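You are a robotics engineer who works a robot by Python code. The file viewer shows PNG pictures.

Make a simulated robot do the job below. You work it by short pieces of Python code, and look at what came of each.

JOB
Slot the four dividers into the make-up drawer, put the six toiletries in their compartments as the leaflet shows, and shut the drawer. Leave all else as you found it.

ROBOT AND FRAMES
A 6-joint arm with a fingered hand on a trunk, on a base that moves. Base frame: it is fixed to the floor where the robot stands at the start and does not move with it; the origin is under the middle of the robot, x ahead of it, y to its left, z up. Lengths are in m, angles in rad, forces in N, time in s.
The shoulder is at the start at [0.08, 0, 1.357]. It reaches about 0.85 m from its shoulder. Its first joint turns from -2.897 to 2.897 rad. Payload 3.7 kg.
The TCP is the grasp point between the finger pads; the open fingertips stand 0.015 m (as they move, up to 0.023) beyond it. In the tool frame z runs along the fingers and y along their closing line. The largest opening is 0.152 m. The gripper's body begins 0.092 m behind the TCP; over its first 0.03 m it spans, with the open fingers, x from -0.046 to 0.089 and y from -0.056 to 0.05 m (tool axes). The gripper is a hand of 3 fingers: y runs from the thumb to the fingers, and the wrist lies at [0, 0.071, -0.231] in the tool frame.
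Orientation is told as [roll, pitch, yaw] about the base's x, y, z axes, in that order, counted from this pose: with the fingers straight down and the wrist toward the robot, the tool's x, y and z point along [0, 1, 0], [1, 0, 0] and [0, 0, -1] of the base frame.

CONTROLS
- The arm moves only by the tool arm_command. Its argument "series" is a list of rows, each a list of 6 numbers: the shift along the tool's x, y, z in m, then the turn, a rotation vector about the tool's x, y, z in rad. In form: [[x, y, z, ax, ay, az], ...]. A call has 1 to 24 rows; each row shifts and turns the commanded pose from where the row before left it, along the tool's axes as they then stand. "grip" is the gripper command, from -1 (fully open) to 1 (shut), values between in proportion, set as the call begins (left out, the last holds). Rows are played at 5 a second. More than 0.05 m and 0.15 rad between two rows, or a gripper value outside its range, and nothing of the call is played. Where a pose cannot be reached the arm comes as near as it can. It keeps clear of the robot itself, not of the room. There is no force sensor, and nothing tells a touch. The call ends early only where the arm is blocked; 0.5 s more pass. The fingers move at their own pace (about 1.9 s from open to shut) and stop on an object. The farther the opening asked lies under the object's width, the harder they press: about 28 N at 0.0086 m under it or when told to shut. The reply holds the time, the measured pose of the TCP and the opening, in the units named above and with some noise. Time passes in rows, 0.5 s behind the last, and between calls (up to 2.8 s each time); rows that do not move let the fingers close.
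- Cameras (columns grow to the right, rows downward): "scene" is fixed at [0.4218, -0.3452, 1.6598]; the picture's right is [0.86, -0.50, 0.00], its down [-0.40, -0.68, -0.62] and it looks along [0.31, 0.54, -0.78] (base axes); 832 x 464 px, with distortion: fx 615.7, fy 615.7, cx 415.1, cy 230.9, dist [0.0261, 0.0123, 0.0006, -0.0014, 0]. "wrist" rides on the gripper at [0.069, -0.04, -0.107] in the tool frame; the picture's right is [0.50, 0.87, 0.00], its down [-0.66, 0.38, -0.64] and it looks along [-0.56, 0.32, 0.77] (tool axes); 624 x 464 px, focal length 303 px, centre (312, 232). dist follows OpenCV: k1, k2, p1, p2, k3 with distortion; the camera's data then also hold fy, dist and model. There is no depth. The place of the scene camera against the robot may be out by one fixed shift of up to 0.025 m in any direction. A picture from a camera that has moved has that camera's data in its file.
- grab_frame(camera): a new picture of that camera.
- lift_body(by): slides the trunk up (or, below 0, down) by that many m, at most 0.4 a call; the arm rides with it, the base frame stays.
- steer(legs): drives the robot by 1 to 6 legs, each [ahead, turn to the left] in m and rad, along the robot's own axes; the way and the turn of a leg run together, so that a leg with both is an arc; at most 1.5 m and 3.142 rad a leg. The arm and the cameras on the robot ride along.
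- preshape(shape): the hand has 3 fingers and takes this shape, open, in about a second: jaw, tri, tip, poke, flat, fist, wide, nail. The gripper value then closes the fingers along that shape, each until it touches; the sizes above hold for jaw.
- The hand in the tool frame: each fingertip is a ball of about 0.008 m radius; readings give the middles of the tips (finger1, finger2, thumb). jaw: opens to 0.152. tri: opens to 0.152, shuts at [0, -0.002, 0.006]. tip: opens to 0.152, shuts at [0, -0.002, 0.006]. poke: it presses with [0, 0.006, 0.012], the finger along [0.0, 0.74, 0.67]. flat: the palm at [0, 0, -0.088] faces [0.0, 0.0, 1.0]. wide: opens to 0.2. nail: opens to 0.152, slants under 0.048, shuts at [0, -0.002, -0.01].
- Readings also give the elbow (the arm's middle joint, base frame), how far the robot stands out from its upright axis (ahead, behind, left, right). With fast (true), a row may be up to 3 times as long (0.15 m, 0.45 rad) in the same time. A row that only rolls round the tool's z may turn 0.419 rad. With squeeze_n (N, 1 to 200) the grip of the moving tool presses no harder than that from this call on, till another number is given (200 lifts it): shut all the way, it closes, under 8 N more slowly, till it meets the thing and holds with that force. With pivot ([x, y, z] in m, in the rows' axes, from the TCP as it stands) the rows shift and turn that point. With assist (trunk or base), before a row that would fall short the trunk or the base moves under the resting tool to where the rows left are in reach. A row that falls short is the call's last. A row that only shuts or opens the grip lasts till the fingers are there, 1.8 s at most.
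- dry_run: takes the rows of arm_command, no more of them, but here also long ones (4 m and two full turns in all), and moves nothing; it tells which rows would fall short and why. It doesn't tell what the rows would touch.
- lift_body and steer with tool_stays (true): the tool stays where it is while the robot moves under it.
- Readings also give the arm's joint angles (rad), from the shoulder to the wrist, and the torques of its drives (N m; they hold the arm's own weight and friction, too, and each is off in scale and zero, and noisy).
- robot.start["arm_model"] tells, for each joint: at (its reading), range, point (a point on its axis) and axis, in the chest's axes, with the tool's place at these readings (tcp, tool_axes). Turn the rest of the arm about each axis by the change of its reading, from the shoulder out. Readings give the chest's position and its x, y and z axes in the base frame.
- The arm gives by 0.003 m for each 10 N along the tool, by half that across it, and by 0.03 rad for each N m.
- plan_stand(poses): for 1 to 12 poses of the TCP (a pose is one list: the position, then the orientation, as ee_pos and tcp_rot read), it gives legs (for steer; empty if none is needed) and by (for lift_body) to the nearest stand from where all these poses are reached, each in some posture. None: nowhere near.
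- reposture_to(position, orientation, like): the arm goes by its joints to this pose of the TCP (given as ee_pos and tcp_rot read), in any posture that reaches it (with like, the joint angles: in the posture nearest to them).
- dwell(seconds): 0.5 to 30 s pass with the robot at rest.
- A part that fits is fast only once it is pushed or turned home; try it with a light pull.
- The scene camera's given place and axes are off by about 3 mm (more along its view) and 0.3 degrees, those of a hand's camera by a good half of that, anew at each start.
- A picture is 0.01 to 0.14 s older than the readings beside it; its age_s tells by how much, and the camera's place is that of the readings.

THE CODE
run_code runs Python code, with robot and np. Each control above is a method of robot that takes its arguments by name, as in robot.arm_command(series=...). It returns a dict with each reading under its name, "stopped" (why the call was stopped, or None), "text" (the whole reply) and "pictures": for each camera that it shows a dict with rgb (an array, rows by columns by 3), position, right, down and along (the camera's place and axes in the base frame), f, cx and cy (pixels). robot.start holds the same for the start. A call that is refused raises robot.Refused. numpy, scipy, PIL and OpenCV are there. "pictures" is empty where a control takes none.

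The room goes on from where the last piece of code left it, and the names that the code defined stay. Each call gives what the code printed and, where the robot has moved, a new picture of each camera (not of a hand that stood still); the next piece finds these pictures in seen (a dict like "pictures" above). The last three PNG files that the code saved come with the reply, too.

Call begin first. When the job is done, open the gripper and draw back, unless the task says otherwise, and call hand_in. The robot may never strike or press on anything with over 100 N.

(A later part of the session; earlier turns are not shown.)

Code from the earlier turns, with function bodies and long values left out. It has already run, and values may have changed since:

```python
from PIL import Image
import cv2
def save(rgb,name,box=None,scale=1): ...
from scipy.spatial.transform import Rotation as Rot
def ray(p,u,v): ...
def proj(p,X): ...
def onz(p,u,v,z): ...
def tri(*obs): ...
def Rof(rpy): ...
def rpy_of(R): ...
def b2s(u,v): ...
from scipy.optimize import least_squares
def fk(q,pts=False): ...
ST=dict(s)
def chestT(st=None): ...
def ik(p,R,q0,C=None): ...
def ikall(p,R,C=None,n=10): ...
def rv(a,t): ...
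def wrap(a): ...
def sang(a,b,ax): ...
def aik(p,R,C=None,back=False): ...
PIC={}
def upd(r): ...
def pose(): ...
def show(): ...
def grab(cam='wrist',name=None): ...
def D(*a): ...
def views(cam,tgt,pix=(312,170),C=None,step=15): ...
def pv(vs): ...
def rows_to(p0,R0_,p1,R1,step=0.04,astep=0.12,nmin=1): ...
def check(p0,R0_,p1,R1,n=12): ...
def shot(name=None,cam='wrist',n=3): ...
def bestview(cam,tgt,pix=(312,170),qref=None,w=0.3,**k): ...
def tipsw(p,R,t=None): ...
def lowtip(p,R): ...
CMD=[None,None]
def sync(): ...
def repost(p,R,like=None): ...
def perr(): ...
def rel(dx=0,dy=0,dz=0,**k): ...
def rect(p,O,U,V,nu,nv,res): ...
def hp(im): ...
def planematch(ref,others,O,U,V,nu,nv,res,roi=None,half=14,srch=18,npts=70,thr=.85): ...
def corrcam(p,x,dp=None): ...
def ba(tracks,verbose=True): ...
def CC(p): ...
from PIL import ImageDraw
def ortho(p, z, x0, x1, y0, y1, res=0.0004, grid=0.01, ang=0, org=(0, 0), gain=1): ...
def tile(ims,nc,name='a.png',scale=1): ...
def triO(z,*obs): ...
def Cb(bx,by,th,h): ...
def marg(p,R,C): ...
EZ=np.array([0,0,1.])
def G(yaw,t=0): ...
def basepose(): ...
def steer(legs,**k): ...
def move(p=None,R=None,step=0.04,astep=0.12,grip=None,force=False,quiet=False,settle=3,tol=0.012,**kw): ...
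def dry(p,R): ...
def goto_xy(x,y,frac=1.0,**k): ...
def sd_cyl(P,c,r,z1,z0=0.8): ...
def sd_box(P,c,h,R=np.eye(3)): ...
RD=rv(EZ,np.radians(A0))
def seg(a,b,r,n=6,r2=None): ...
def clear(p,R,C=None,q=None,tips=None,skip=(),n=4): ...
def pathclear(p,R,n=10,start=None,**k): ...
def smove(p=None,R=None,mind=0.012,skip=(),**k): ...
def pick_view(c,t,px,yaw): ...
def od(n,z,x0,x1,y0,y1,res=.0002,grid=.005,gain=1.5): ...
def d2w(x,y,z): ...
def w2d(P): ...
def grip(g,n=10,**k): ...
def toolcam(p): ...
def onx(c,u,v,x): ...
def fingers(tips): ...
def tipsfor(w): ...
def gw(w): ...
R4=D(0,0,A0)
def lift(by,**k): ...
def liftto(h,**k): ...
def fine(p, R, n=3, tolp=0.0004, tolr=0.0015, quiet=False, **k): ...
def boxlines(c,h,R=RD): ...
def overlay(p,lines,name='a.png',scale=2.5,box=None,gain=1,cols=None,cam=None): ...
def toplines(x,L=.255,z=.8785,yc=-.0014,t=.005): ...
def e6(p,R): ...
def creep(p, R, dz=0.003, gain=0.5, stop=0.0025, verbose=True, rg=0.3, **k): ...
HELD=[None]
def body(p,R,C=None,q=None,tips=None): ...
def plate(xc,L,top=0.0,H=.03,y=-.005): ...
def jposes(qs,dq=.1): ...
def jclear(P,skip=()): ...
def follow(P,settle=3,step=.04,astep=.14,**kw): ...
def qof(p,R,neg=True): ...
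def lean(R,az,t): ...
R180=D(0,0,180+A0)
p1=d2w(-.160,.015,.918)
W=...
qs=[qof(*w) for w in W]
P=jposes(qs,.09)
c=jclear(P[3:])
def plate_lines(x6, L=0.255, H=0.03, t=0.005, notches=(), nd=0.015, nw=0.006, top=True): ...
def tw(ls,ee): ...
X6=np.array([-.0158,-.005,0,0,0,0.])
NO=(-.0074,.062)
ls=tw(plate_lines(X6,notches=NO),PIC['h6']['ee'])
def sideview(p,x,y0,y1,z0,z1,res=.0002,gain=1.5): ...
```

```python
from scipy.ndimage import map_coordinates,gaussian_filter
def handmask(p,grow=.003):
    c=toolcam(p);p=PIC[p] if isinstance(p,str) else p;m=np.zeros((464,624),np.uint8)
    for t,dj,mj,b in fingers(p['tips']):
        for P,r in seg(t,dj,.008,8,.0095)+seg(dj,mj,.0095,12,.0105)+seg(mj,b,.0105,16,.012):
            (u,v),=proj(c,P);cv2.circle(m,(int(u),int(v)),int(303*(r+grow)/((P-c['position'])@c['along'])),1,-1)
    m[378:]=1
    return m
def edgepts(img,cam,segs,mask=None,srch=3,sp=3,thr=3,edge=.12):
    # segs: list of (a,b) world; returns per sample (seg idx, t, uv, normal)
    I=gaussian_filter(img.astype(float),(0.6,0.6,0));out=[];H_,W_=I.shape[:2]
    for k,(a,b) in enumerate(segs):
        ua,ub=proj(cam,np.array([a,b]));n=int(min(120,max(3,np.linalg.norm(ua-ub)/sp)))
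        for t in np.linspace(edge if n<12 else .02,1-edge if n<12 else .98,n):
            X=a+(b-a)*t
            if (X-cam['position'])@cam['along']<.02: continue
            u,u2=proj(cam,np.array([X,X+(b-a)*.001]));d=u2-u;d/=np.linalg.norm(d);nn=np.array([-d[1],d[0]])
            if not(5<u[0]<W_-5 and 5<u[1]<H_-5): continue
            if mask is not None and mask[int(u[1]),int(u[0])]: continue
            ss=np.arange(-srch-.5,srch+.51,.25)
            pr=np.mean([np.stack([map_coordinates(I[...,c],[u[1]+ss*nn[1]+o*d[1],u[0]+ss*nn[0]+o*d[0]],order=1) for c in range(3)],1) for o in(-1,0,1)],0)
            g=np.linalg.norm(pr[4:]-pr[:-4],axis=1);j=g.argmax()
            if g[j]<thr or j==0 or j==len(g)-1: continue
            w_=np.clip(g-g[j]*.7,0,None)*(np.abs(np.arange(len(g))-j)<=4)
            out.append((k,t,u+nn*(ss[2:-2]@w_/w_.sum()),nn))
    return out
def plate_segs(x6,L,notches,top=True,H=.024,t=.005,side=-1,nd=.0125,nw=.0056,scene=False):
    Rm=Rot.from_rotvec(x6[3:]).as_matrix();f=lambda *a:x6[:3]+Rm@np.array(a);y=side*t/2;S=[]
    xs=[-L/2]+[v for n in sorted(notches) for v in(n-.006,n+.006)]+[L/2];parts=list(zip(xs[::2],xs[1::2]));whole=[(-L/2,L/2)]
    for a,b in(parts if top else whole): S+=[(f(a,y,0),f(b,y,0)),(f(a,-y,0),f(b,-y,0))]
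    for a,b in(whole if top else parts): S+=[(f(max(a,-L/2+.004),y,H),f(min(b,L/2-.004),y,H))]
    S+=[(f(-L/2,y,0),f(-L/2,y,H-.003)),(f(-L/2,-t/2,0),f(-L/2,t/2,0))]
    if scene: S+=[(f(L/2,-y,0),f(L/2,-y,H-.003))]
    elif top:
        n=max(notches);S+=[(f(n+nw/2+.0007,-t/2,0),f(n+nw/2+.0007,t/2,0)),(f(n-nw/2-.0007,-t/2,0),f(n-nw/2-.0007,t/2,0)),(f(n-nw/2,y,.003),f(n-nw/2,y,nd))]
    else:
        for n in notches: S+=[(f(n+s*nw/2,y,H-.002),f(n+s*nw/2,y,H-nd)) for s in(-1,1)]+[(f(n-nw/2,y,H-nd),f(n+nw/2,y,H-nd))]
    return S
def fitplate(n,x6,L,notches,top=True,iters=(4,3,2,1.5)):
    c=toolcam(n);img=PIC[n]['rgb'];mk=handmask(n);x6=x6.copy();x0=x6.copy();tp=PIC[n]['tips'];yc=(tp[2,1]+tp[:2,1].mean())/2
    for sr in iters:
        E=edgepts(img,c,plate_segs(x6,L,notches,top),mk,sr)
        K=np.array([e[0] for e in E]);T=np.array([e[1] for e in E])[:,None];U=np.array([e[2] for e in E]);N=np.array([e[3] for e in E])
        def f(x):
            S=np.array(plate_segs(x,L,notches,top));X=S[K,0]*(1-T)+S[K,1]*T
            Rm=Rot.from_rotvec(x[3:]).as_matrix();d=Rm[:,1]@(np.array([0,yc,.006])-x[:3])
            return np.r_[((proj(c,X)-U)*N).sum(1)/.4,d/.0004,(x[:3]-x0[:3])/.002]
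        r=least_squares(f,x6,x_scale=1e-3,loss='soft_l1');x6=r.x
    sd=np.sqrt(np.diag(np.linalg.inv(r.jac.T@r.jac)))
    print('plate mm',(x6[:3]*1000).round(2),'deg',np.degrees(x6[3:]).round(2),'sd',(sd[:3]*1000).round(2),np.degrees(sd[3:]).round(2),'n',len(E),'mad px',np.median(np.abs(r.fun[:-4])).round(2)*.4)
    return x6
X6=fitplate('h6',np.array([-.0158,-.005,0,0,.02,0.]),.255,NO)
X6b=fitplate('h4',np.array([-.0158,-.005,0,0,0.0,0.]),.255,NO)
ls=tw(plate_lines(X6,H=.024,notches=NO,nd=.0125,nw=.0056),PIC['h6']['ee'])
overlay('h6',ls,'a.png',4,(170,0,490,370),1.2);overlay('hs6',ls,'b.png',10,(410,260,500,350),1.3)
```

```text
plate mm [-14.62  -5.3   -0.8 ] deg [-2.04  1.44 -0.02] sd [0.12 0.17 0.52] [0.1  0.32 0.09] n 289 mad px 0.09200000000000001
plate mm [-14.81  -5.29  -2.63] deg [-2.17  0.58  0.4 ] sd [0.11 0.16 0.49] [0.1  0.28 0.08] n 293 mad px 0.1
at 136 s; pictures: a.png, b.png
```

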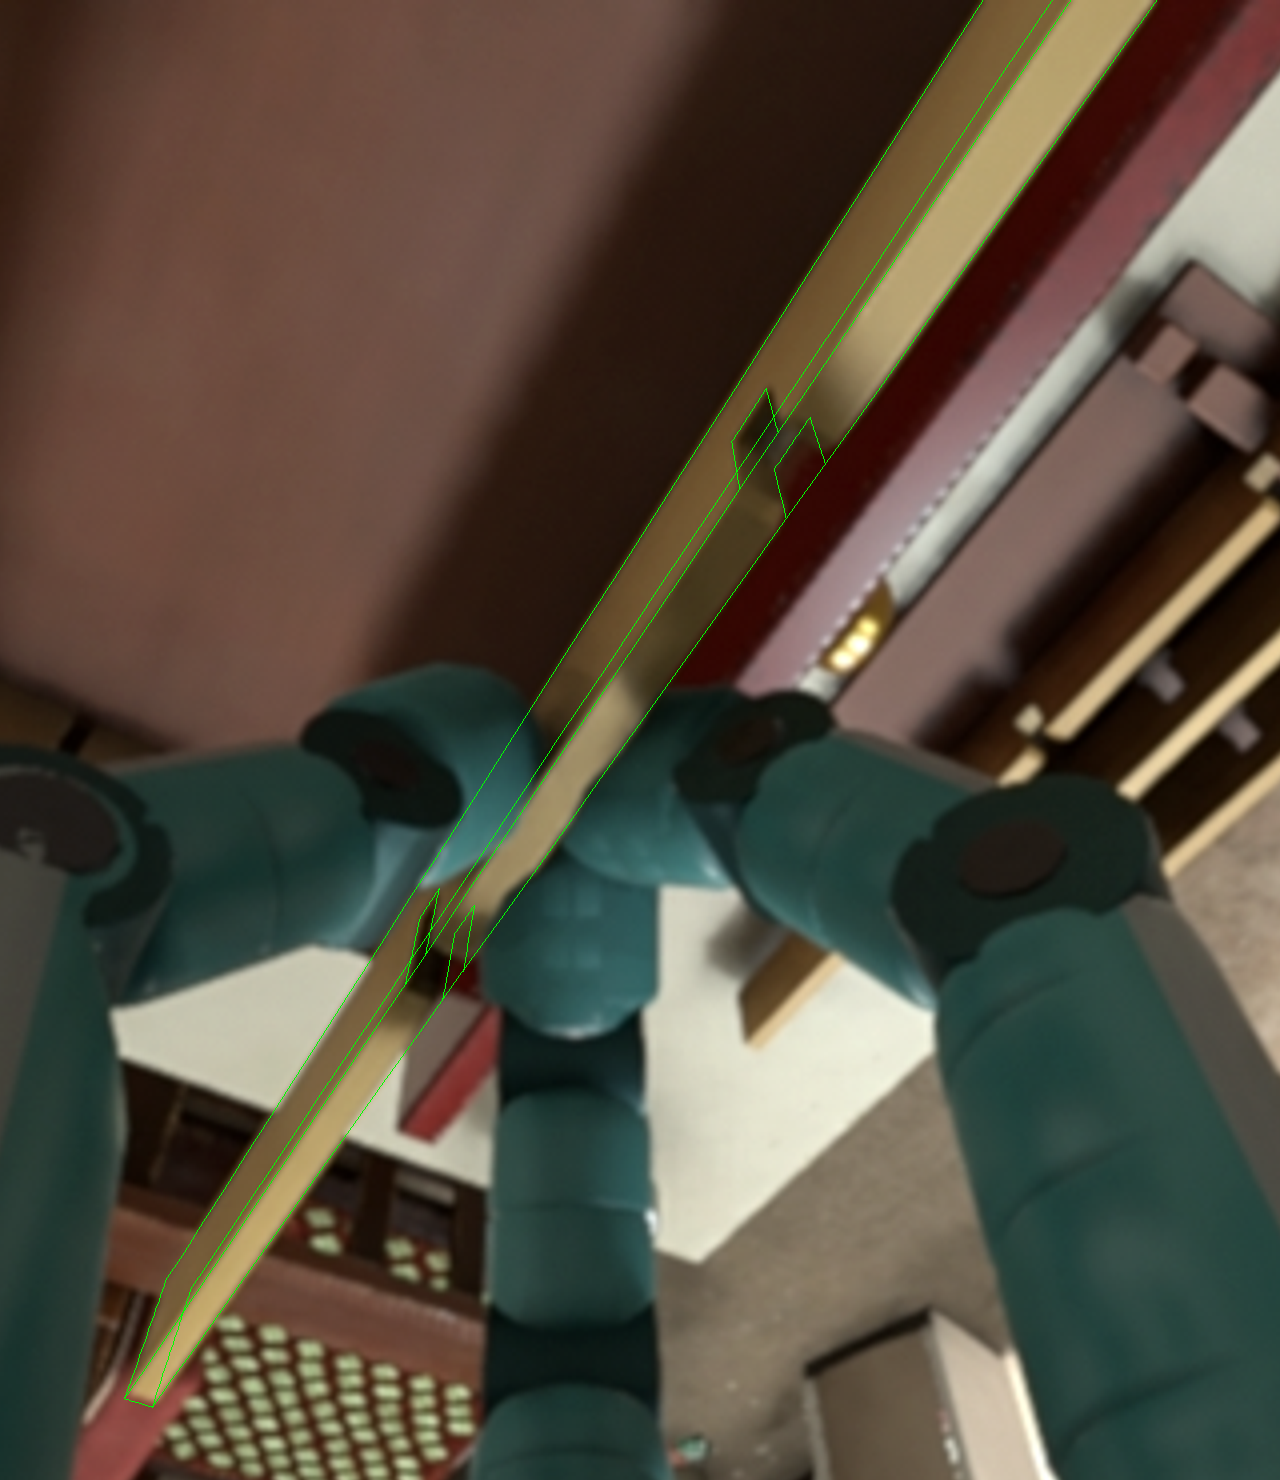

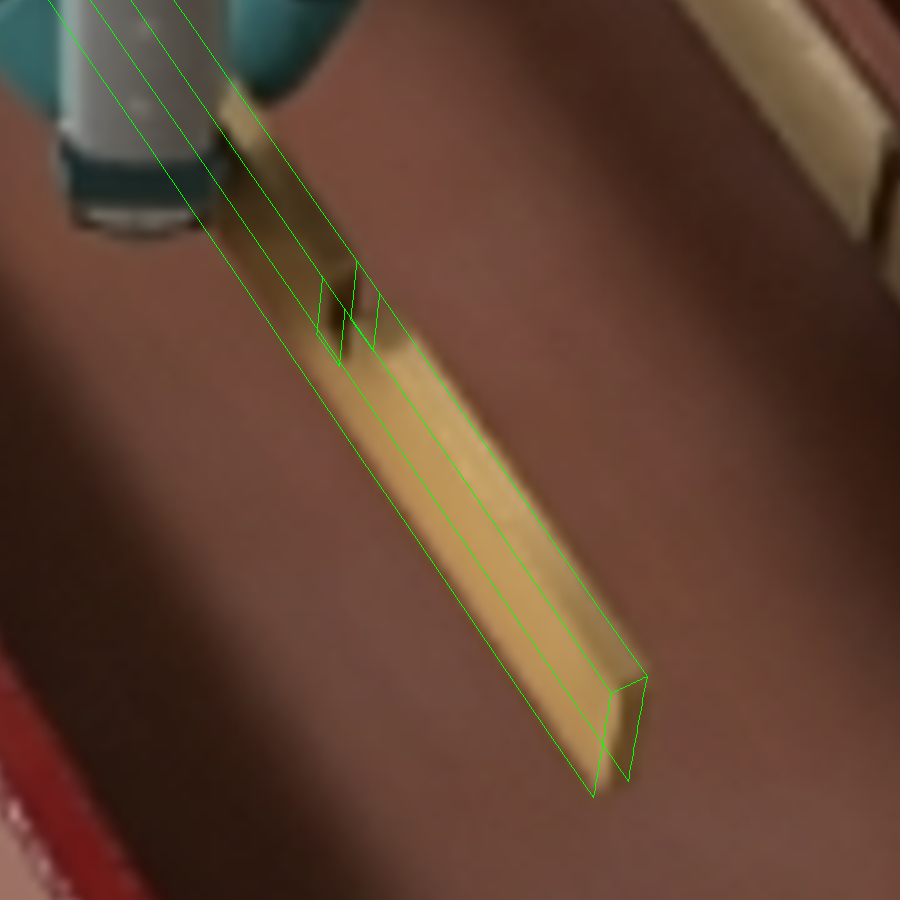

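```python
def toolfor(x6,pw,Rw):
    Rt=Rw@Rot.from_rotvec(x6[3:]).as_matrix().T;return pw-Rt@x6[:3],Rt
def plate_now(x6,L,ee=None,H=.024):
    p,R=ee or pose();Rm=Rot.from_rotvec(x6[3:]).as_matrix()
    f=lambda *a:w2d(p+R@(x6[:3]+Rm@np.array(a)))*1000
    print('  bottom ends',f(-L/2,0,H).round(1),f(L/2,0,H).round(1),'top mid',f(0,0,0).round(1))
    return f(-L/2,0,H),f(L/2,0,H)
X6[4]=np.radians(1.2)
HELD[0]=plate(-.0146,.255,H=.022)
p,R=toolfor(X6,d2w(.0118,-.0014,.96),R180);print(marg(p,R,chestT()),pathclear(p,R))
move(p,R,step=.02)
p,R=toolfor(X6,d2w(.0118,-.0014,.93),R180);print(marg(p-[0,0,.04],R,chestT()),clear(p-[0,0,.04],R,skip=['drawer']))
move(p,R,step=.008,settle=5);plate_now(X6,.255)
shot('h7');shot('hs7','scene',5)
X6n=fitplate('h7',X6,.255,NO)
def groove_lines(z=.893):
    ls=[]
    for gx in(.0118,-.0483):
        for y0,y1 in((.1228,.128),(-.1256,-.1308)):
            for s in(-1,1): ls+=[(d2w(gx+s*.0037,y0,z),d2w(gx+s*.0037,y1,z)),(d2w(gx+s*.0027,y0,z-.003),d2w(gx+s*.0027,y0,z-.026)),(d2w(gx+s*.0037,y0,z),d2w(gx+s*.02,y0,z)),(d2w(gx+s*.0037,y1,z),d2w(gx+s*.02,y1,z))]
    for gy in(.006,-.0633):
        for x0,x1 in((.0795,.0845),(-.0852,-.0902)):
            for s in(-1,1): ls+=[(d2w(x0,gy+s*.0037,z),d2w(x1,gy+s*.0037,z)),(d2w(x0,gy+s*.0027,z-.003),d2w(x0,gy+s*.0027,z-.026)),(d2w(x0,gy+s*.0037,z),d2w(x0,gy+s*.02,z)),(d2w(x1,gy+s*.0037,z),d2w(x1,gy+s*.02,z))]
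    return ls
def both(nw,ns,x6,L,no,top=True,bw=(170,220,300,370),bs=(490,340,550,400)):
    ls=tw(plate_lines(x6,L=L,H=.024,notches=no,nd=.0125,nw=.0056,top=top),PIC[nw]['ee']);g=groove_lines()
    cols=[(0,255,0)]*len(ls)+[(0,200,255)]*len(g)
    a=[overlay(nw,l,None,5,bw,1.5,cols) for l in([],ls+g)];tile(a,2,'a.png')
    a=[overlay(ns,l,None,11,bs,1.4,cols) for l in([],ls+g)];tile(a,2,'b.png')
both('h7','hs7',X6n,.255,NO)
```

```text
0.6428616993513359 [(0.032, 'held', 'drawer'), (0.045, 'fing', 'drawer'), (0.052, 'fing', 'case'), (0.058, 'fing', 'leaflet')]
err mm [ 0.2  2.2 -0.6] deg [0.36 0.31 0.2 ] t 138.0 ee [0.7302, 0.025, 0.9581] rpy deg [ -1.55   1.72 178.25] w 0.006 q [-0.117, 0.515, 0.0, 1.159, -0.522, -1.155, -2.26] chest [0.2505, -0.342, 1.4733] base [0.247, -0.3428, 0.642]
0.2432226243788671 [(0.022, 'held', 'table'), (0.031, 'fing', 'case'), (0.035, 'fing', 'table'), (0.043, 'fing', 'leaflet')]
err mm [-0.3  2.4 -0.4] deg [0.36 0.31 0.2 ] t 139.9 ee [0.7297, 0.0252, 0.9283] rpy deg [ -1.55   1.72 178.25] w 0.006 q [-0.115, 0.522, 0.0, 1.035, -0.552, -1.054, -2.196] chest [0.251, -0.3419, 1.4733] base [0.247, -0.3428, 0.642]
  bottom ends [ 10.8 128.6 906.4] [  11.7 -126.3  904.9] top mid [ 11.4   1.  929.7]
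plate mm [-13.81  -5.41   0.59] deg [-2.62  0.99  0.07] sd [0.12 0.18 0.58] [0.1  0.35 0.1 ] n 283 mad px 0.12
at 140 s; pictures: scene, wrist, a.png, b.png
```

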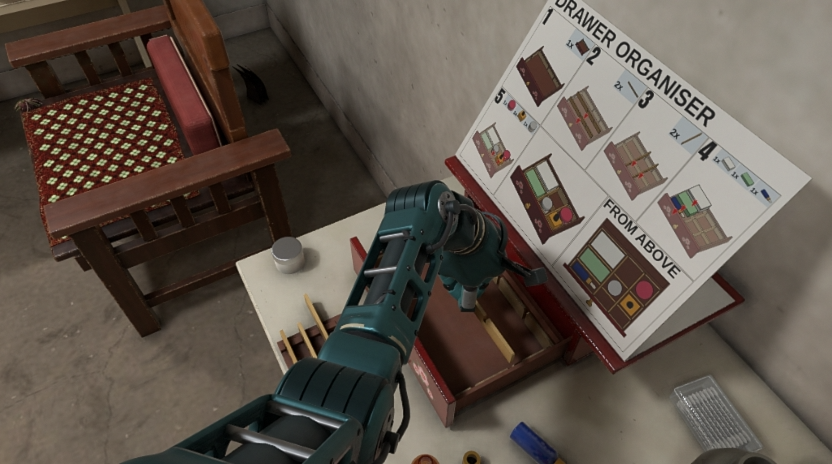

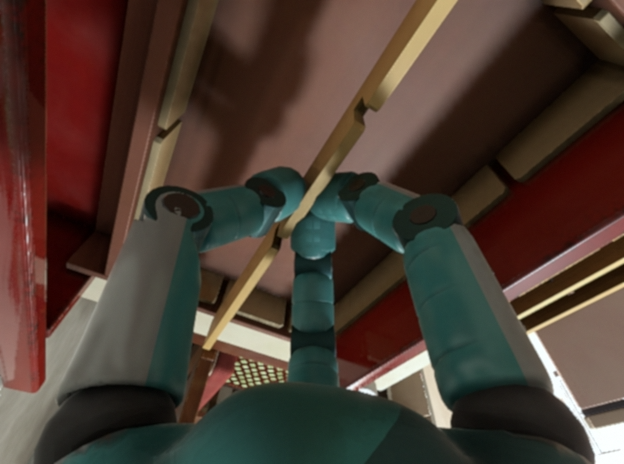

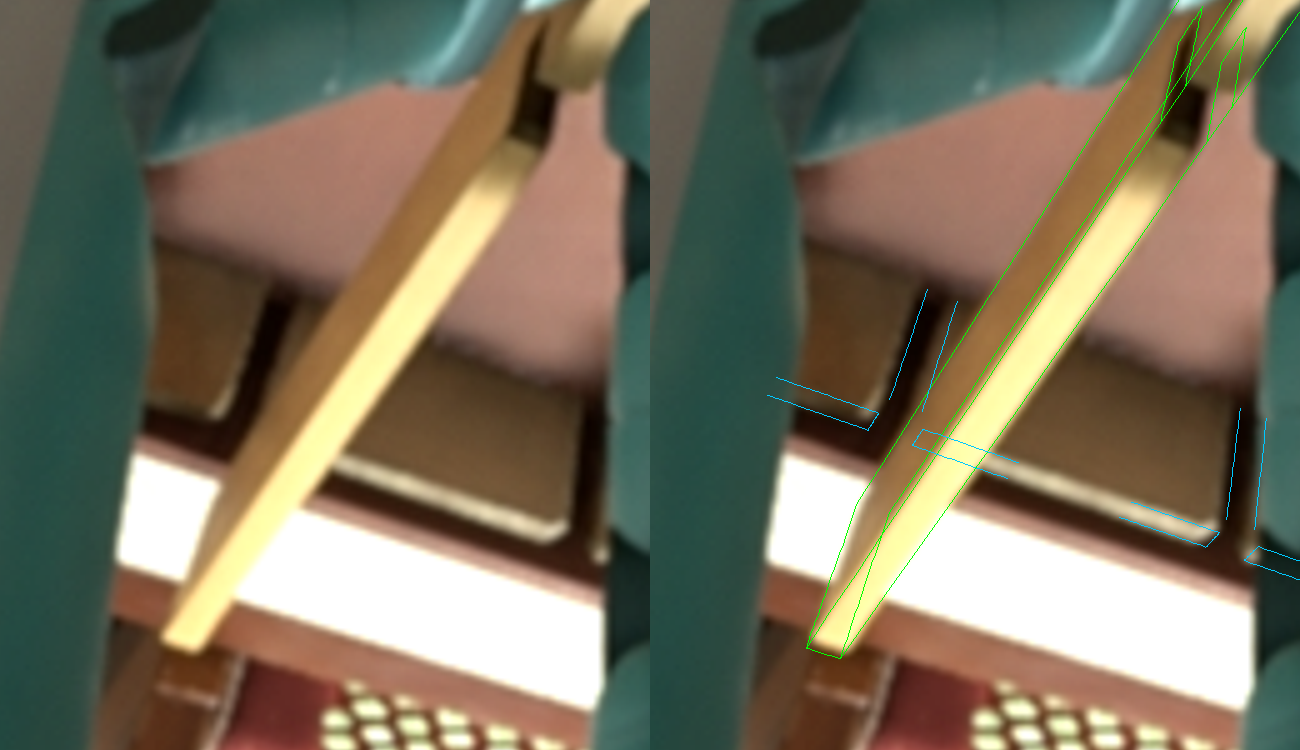

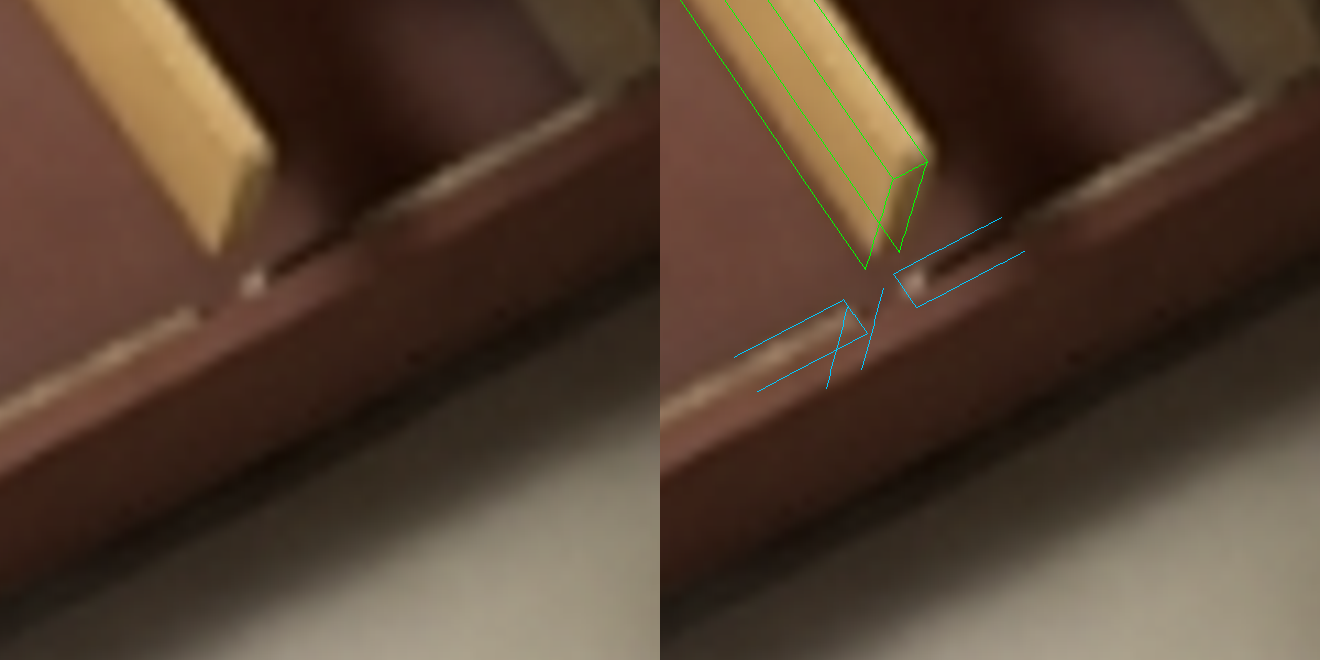

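```python
save(od('h7',.893,-.105,.105,-.145,.145,gain=1.8),'a.png')
plate_now(X6n,.255);plate_now(X6,.255)
```

```text
bottom ends [ 10.9 128.  905.5] [  11.4 -127.   903. ] top mid [ 11.5   0.2 928.2]
  bottom ends [ 10.8 128.6 906.4] [  11.7 -126.3  904.9] top mid [ 11.4   1.  929.7]
at 140 s; pictures: a.png
```

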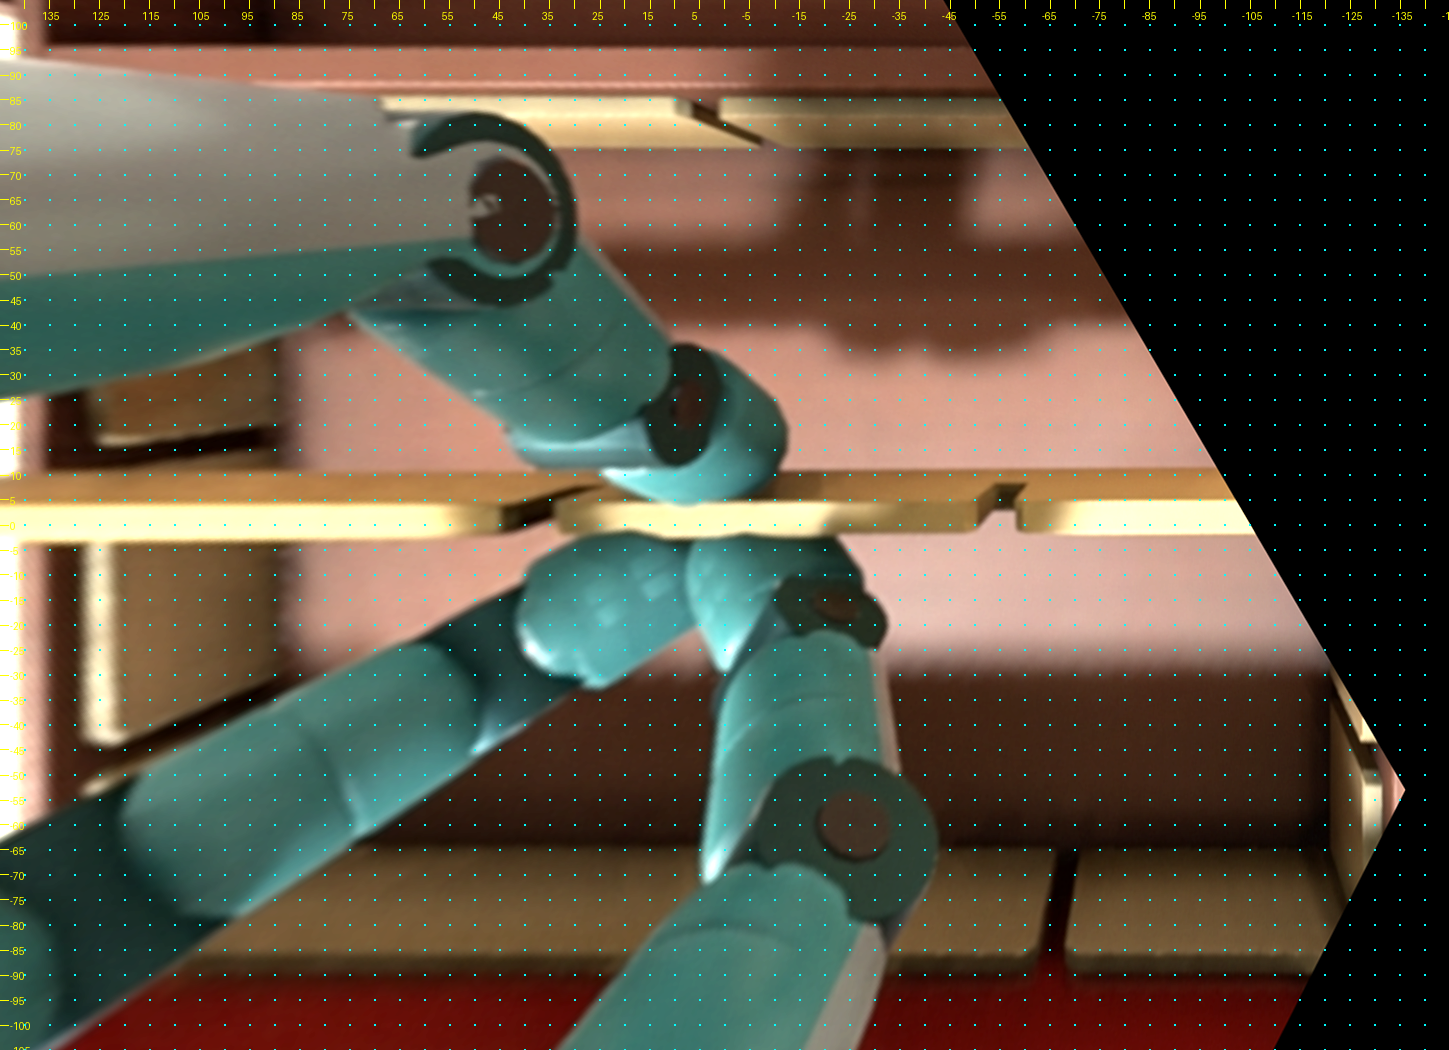

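```python
X6=(X6+X6n)/2
def aim(x6,pw,Rw,gain=1.0,rgain=.7,dz=None,**k):
    # trim the command so that the measured plate pose goes to (pw,Rw)
    p,R=toolfor(x6,pw,Rw);pm,Rm=pose();e=p-pm;er=Rot.from_matrix(R@Rm.T).as_rotvec()
    d=np.r_[gain*e[:2],e[2] if dz is None else dz]
    move(CMD[0]+d,Rot.from_rotvec(rgain*er).as_matrix()@CMD[1],quiet=True,force=True,step=.003,astep=.02,settle=4,**k)
    print('aim',e6(p,R),'tq',ST['joint torques'],end='')
GX,GY=.0123,-.0018
for z in(.928,.9265):
    aim(X6,d2w(GX,GY,z),R180,gain=.8,rgain=.5);plate_now(X6,.255)
```

```text
aim [-1.63 -0.57 -0.91  0.12  0.2   0.15] tq [0.91, 14.48, -1.08, 4.97, -0.33, 0.61, 0.07]  bottom ends [ 10.2 125.1 903.3] [  10.9 -129.9  902.9] top mid [ 10.7  -2.4 927.1]
aim [-0.43 -1.37  0.09  0.12  0.2   0.15] tq [1.02, 14.25, -1.19, 5.38, -0.33, 0.64, 0.06]  bottom ends [ 11.5 124.4 902.8] [  12.1 -130.6  902.4] top mid [ 11.9  -3.2 926.6]
at 142 s; pictures: scene, wrist
```

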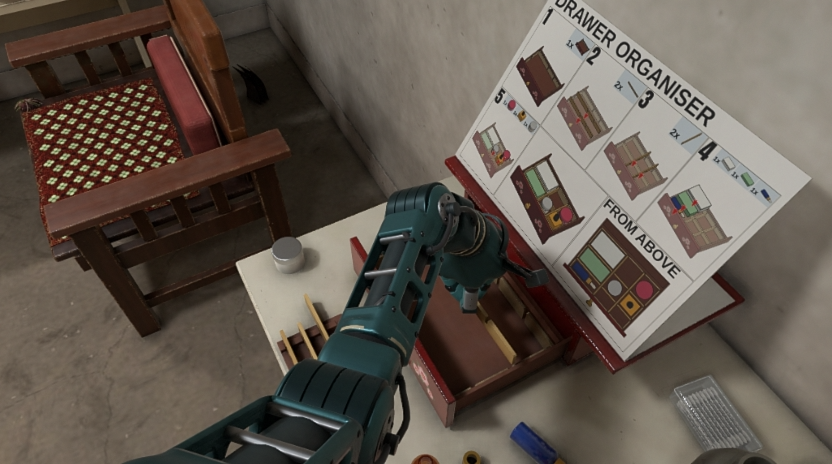

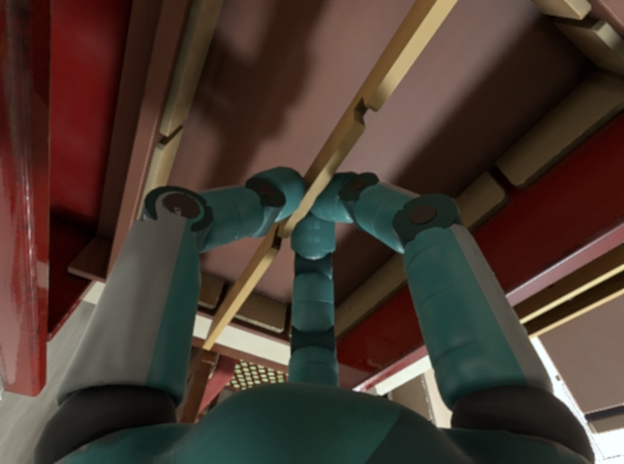

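```python
def insert(x6,L,no,top,xy,Rw,zs,ref=None,gain=.5,lim=(.0016,.9)):
    shot('tmp',n=2);ref=fitplate('tmp',x6,L,no,top) if ref is None else ref
    for z in zs:
        aim(x6,d2w(xy[0],xy[1],z),Rw,gain=gain,rgain=.3);plate_now(x6,L)
        shot('tmp',n=2);x=fitplate('tmp',ref,L,no,top)
        if abs(x[2]-ref[2])>lim[0] or np.degrees(np.abs(x[3:]-ref[3:])[1:]).max()>lim[1]: print('shifted in hand');return x
    return x
x=insert(X6,.255,NO,True,(GX,GY),R180,[.925,.923,.921,.919,.917])
shot('h8');shot('hs8','scene',5);both('h8','hs8',x,.255,NO)
```

```text
plate mm [-14.64  -6.05  -0.54] deg [-2.52  0.66  0.06] sd [0.11 0.19 0.61] [0.1  0.37 0.11] n 272 mad px 0.132
aim [1.67 0.53 0.59 0.12 0.2  0.15] tq [1.15, 14.08, -1.27, 5.22, -0.32, 0.61, 0.06]  bottom ends [ 13.5 126.3 901.8] [  14.2 -128.7  901.4] top mid [ 13.9  -1.2 925.6]
plate mm [-13.65  -4.28  -0.72] deg [-2.59  1.27  0.04] sd [0.12 0.16 0.5 ] [0.1  0.28 0.08] n 294 mad px 0.11599999999999999
aim [-0.83 -0.37 -0.01 -0.12  0.04 -0.09] tq [0.68, 15.08, -1.18, 5.52, -0.17, 0.86, 0.2]  bottom ends [ 11.7 125.2 898.7] [  11.3 -129.8  899.2] top mid [ 11.5  -2.2 923. ]
plate mm [-14.94  -5.64   0.38] deg [-2.5   0.76  0.38] sd [0.11 0.18 0.57] [0.1  0.34 0.1 ] n 284 mad px 0.10400000000000001
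aim [ 0.47  0.03  0.29  0.05  0.03 -0.03] tq [0.77, 14.8, -1.32, 5.19, -0.22, 0.77, 0.1]  bottom ends [ 12.8 125.8 897.4] [  12.7 -129.2  897.2] top mid [ 12.8  -1.8 921.3]
plate mm [-14.45  -4.27   0.52] deg [-2.52  0.95  0.28] sd [0.11 0.11 0.33] [0.09 0.14 0.04] n 295 mad px 0.10400000000000001
aim [-0.63 -0.27 -0.71 -0.06  0.09 -0.15] tq [-0.39, 14.8, -1.1, 5.52, 0.08, 1.21, 0.33]  bottom ends [ 12.  125.4 894.1] [  11.4 -129.6  894.4] top mid [ 11.7  -2.1 918.3]
plate mm [-14.08  -5.67  -1.46] deg [-2.3  -0.68  0.54] sd [0.11 0.18 0.57] [0.1  0.34 0.1 ] n 282 mad px 0.11599999999999999
shifted in hand
at 147 s; pictures: scene, wrist, a.png, b.png
```

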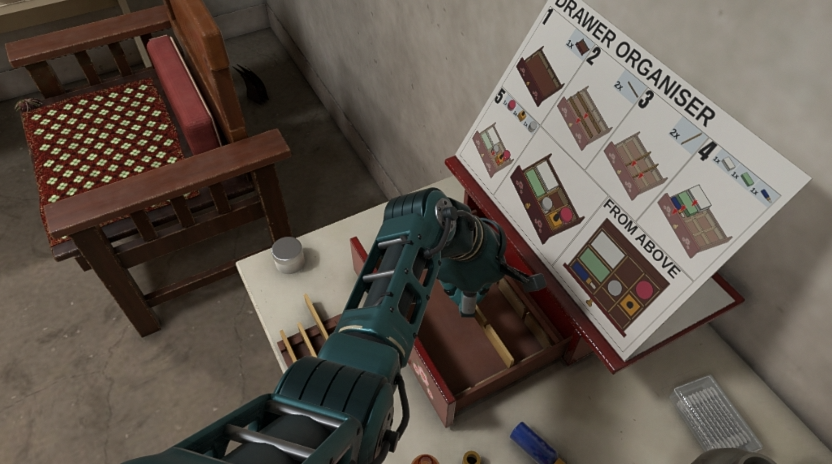

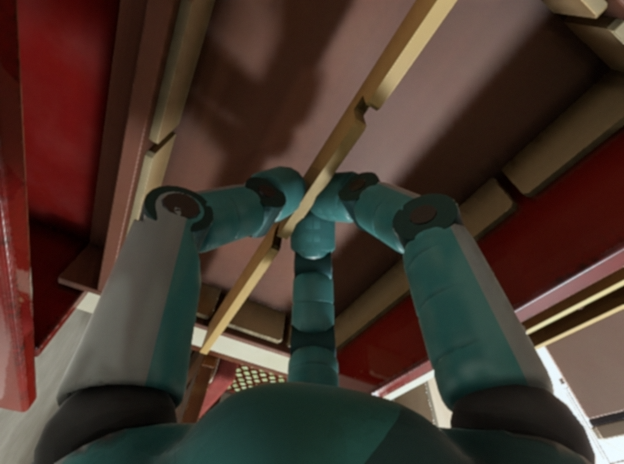

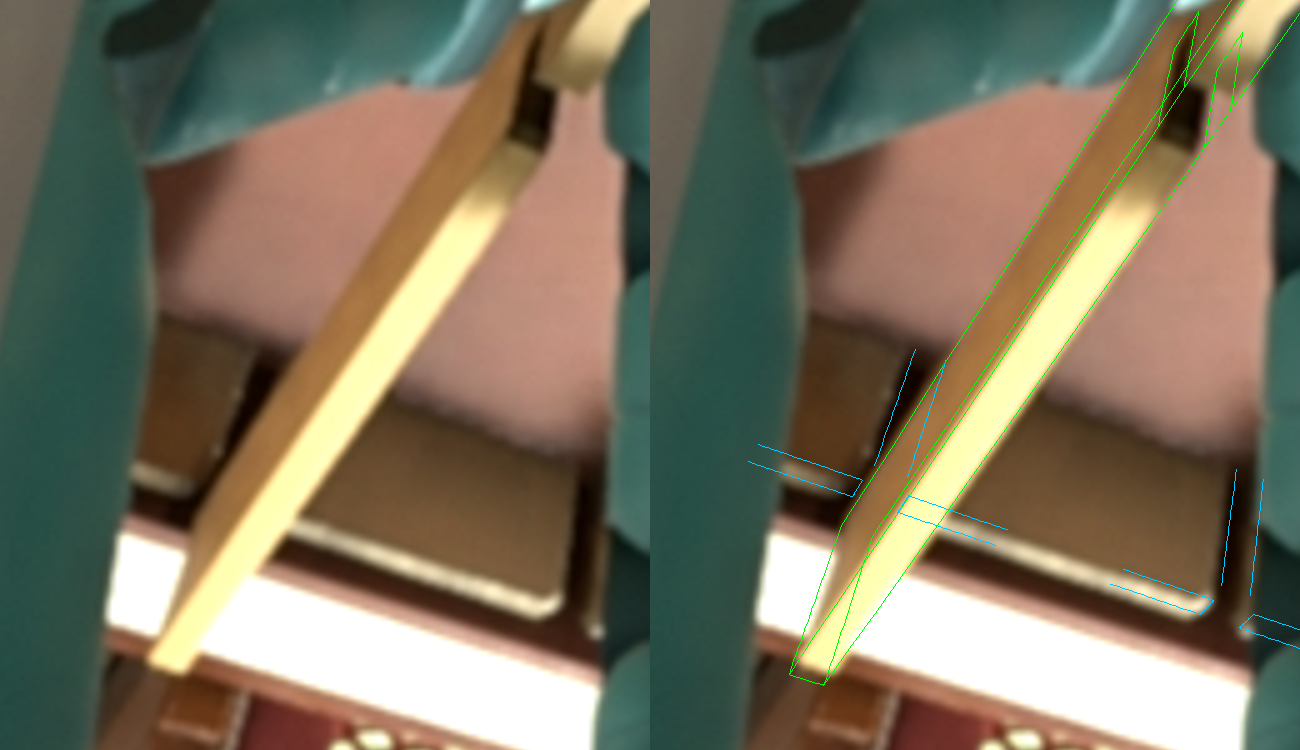

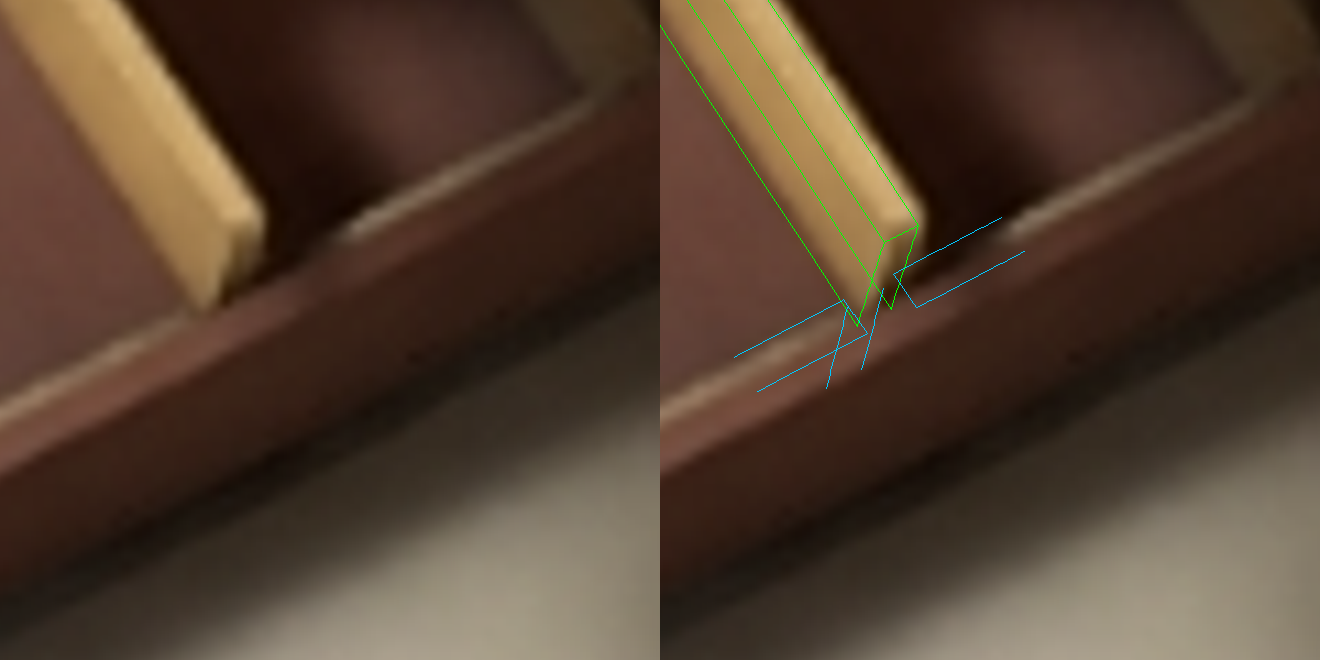

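```python
_t=[toolcam(n) for n in PIC if PIC[n]['rgb'].shape[1]<700 and 'ee' in PIC[n]]
print(np.array([t['position'] for t in _t]).std(0),np.array([t['along'] for t in _t]).std(0))
TC=dict(_t[-1])
for k in('position','right','down','along'): TC[k]=np.median([t[k] for t in _t],0)
U_,_,V_=np.linalg.svd(np.array([TC['right'],TC['down'],TC['along']]));TC['right'],TC['down'],TC['along']=U_@V_
print(TC['position'])
def toolcam(p): return TC
YC=[-.005]
def fitplate(n,x6,L,notches,top=True,iters=(4,3,2,1.5),quiet=False):
    c=TC;img=PIC[n]['rgb'];mk=handmask(n);x6=x6.copy();x0=x6.copy();yc=YC[0]
    for sr in iters:
        E=edgepts(img,c,plate_segs(x6,L,notches,top),mk,sr)
        K=np.array([e[0] for e in E]);T=np.array([e[1] for e in E])[:,None];U=np.array([e[2] for e in E]);N=np.array([e[3] for e in E])
        def f(x):
            S=np.array(plate_segs(x,L,notches,top));X=S[K,0]*(1-T)+S[K,1]*T
            Rm=Rot.from_rotvec(x[3:]).as_matrix();d=Rm[:,1]@(np.array([0,yc,.006])-x[:3])
            return np.r_[((proj(c,X)-U)*N).sum(1)/.4,d/.0004,(x[:3]-x0[:3])/.002]
        r=least_squares(f,x6,x_scale=1e-3,loss='soft_l1');x6=r.x
    if not quiet: print('plate mm',(x6[:3]*1000).round(2),'deg',np.degrees(x6[3:]).round(2),'n',len(E),'mad px %.2f'%(np.median(np.abs(r.fun[:-4]))*.4))
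    return x6
for n in['h4','h5','h6','h7','h8']: x=fitplate(n,X6,.255,NO)
rel(dz=.004,step=.002)
shot('h9');X6=fitplate('h9',x,.255,NO);plate_now(X6,.255)
```

```text
[0.0011 0.0011 0.001 ] [0.0009 0.0014 0.0007]
[ 0.0693 -0.0397 -0.1086]
plate mm [-14.17  -5.77  -2.72] deg [-2.21  0.55  0.33] n 288 mad px 0.10
plate mm [-14.36  -5.26  -0.82] deg [-2.28  1.42  0.11] n 288 mad px 0.12
plate mm [-14.53  -5.11  -0.71] deg [-1.97  1.42  0.01] n 283 mad px 0.11
plate mm [-14.86  -5.    -0.  ] deg [-2.58  0.73  0.18] n 279 mad px 0.11
plate mm [-15.55  -5.15  -0.61] deg [-2.33 -0.68  0.54] n 281 mad px 0.12
err mm [-1.1  0.3 -1.5] deg [0.17 0.35 0.1 ] t 147.8 ee [0.7304, 0.0222, 0.9213] rpy deg [ -1.03   2.23 177.96] w 0.006 q [-0.119, 0.524, 0.0, 1.002, -0.579, -1.03, -2.166] chest [0.2508, -0.3433, 1.4723] base [0.247, -0.3428, 0.642]
plate mm [-15.8   -5.03   0.09] deg [-2.34  1.1   0.22] n 282 mad px 0.10
  bottom ends [ 12.7 126.7 897.6] [  11.2 -128.3  897.8] top mid [ 12.   -0.8 921.7]
at 148 s; pictures: scene, wrist
```

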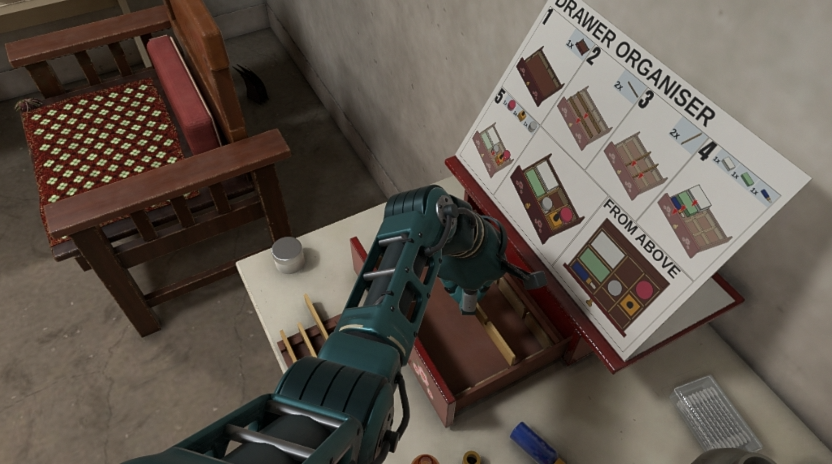

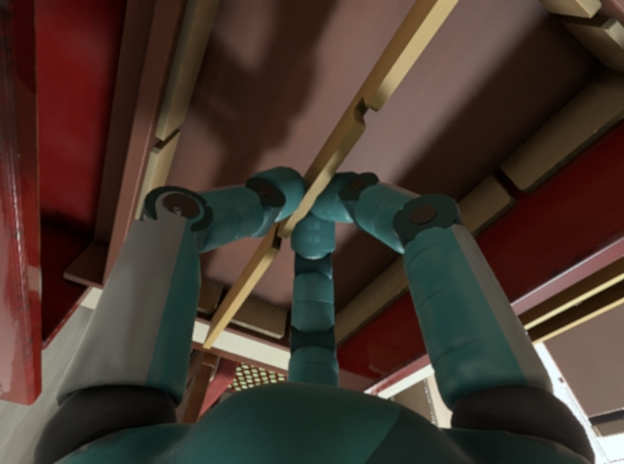

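```python
TCR=np.array([TC['right'],TC['down'],TC['along']]).T
def cpose(p=None):
    if p is None: p=robot.grab_frame(camera='wrist')['pictures']['wrist']
    c=CC(p);Rc=np.array([c['right'],c['down'],c['along']]).T;U_,_,V_=np.linalg.svd(Rc);R=U_@V_@TCR.T
    return c['position']-R@TC['position'],R
def d6(a,b): return np.r_[(a[0]-b[0])*1000,np.degrees(Rot.from_matrix(a[1]@b[1].T).as_rotvec())].round(2)
for i in range(3): print('cam-cmd',d6(cpose(),CMD))
for i in range(6):
    rel(dz=.001,quiet=True);T=chestT()@fk(np.array(ST['joint angles']))
    print('cam-cmd',d6(cpose(),CMD),'ee-cmd',d6(pose(),CMD),'fk-cmd',d6((T[:3,3],T[:3,:3]),CMD)[:3])
```

```text
cam-cmd [-0.33  0.04 -0.94  0.18  0.18  0.2 ]
cam-cmd [-0.33  0.04 -0.94  0.18  0.18  0.2 ]
cam-cmd [-0.33  0.04 -0.94  0.18  0.18  0.2 ]
cam-cmd [-0.74 -0.72 -1.45  0.03  0.32  0.16] ee-cmd [-1.16  0.92 -1.87  0.17  0.35  0.1 ] fk-cmd [-1.95  0.55 -2.67]
cam-cmd [-2.    0.32 -0.9   0.05  0.35  0.16] ee-cmd [-1.26  0.62 -0.77  0.17  0.35  0.1 ] fk-cmd [-1.31  0.83 -1.68]
cam-cmd [-2.    0.33 -1.9   0.06  0.35  0.15] ee-cmd [-1.36  0.62 -1.77  0.17  0.35  0.1 ] fk-cmd [-1.31  0.83 -2.61]
cam-cmd [-0.49  0.41 -1.27  0.25  0.33  0.11] ee-cmd [-1.86  0.82 -2.77  0.17  0.35  0.1 ] fk-cmd [-1.27  1.43 -2.66]
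cam-cmd [-0.9   0.84 -0.59  0.12  0.23  0.18] ee-cmd [-0.86  1.32 -1.57  0.17  0.35  0.1 ] fk-cmd [-0.73  1.66 -1.24]
cam-cmd [-0.21  1.84 -0.88  0.31  0.17  0.28] ee-cmd [-0.66  2.62 -2.17  0.17  0.35  0.1 ] fk-cmd [-1.    1.53 -1.8 ]
at 153 s; pictures: scene, wrist
```

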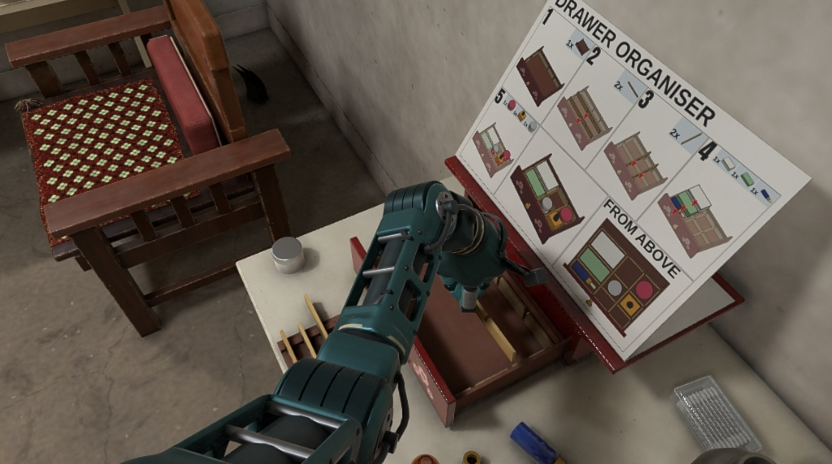

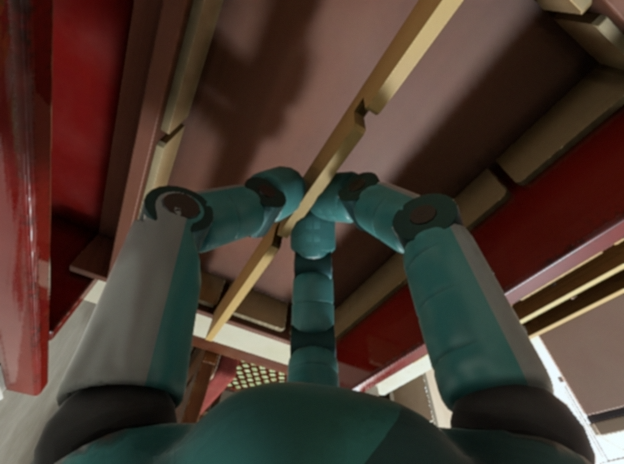

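```python
shot('h10');shot('hs10','scene',5)
x=X6.copy();x[4]+=.035;x=fitplate('h10',x,.255,NO,iters=(5,4,3,2,1.5));plate_now(x,.255,cpose(PIC['h10']));print(ST['joint torques'],ST['fingertips'],ST['gripper_width'])
PIC['h10']['ee']=cpose(PIC['h10'])
both('h10','hs10',x,.255,NO)
tile([overlay(n,[],None,8,(190,290,240,365),1.3) for n in ['h7','h8','h9','h10']],4,'c.png')
```

```text
plate mm [-16.15  -4.97   0.84] deg [-2.09  3.36  0.22] n 280 mad px 0.10
  bottom ends [ 13.3 127.6 898.8] [  12.4 -127.2  908.4] top mid [ 12.7   1.1 927.6]
[0.82, 15.31, -1.34, 5.16, -0.23, 0.84, 0.18] [[0.0049, 0.0029, 0.005], [-0.0054, 0.0035, 0.0048], [0.0, -0.0127, 0.006]] 0.006
at 153 s; pictures: a.png, b.png, c.png
```

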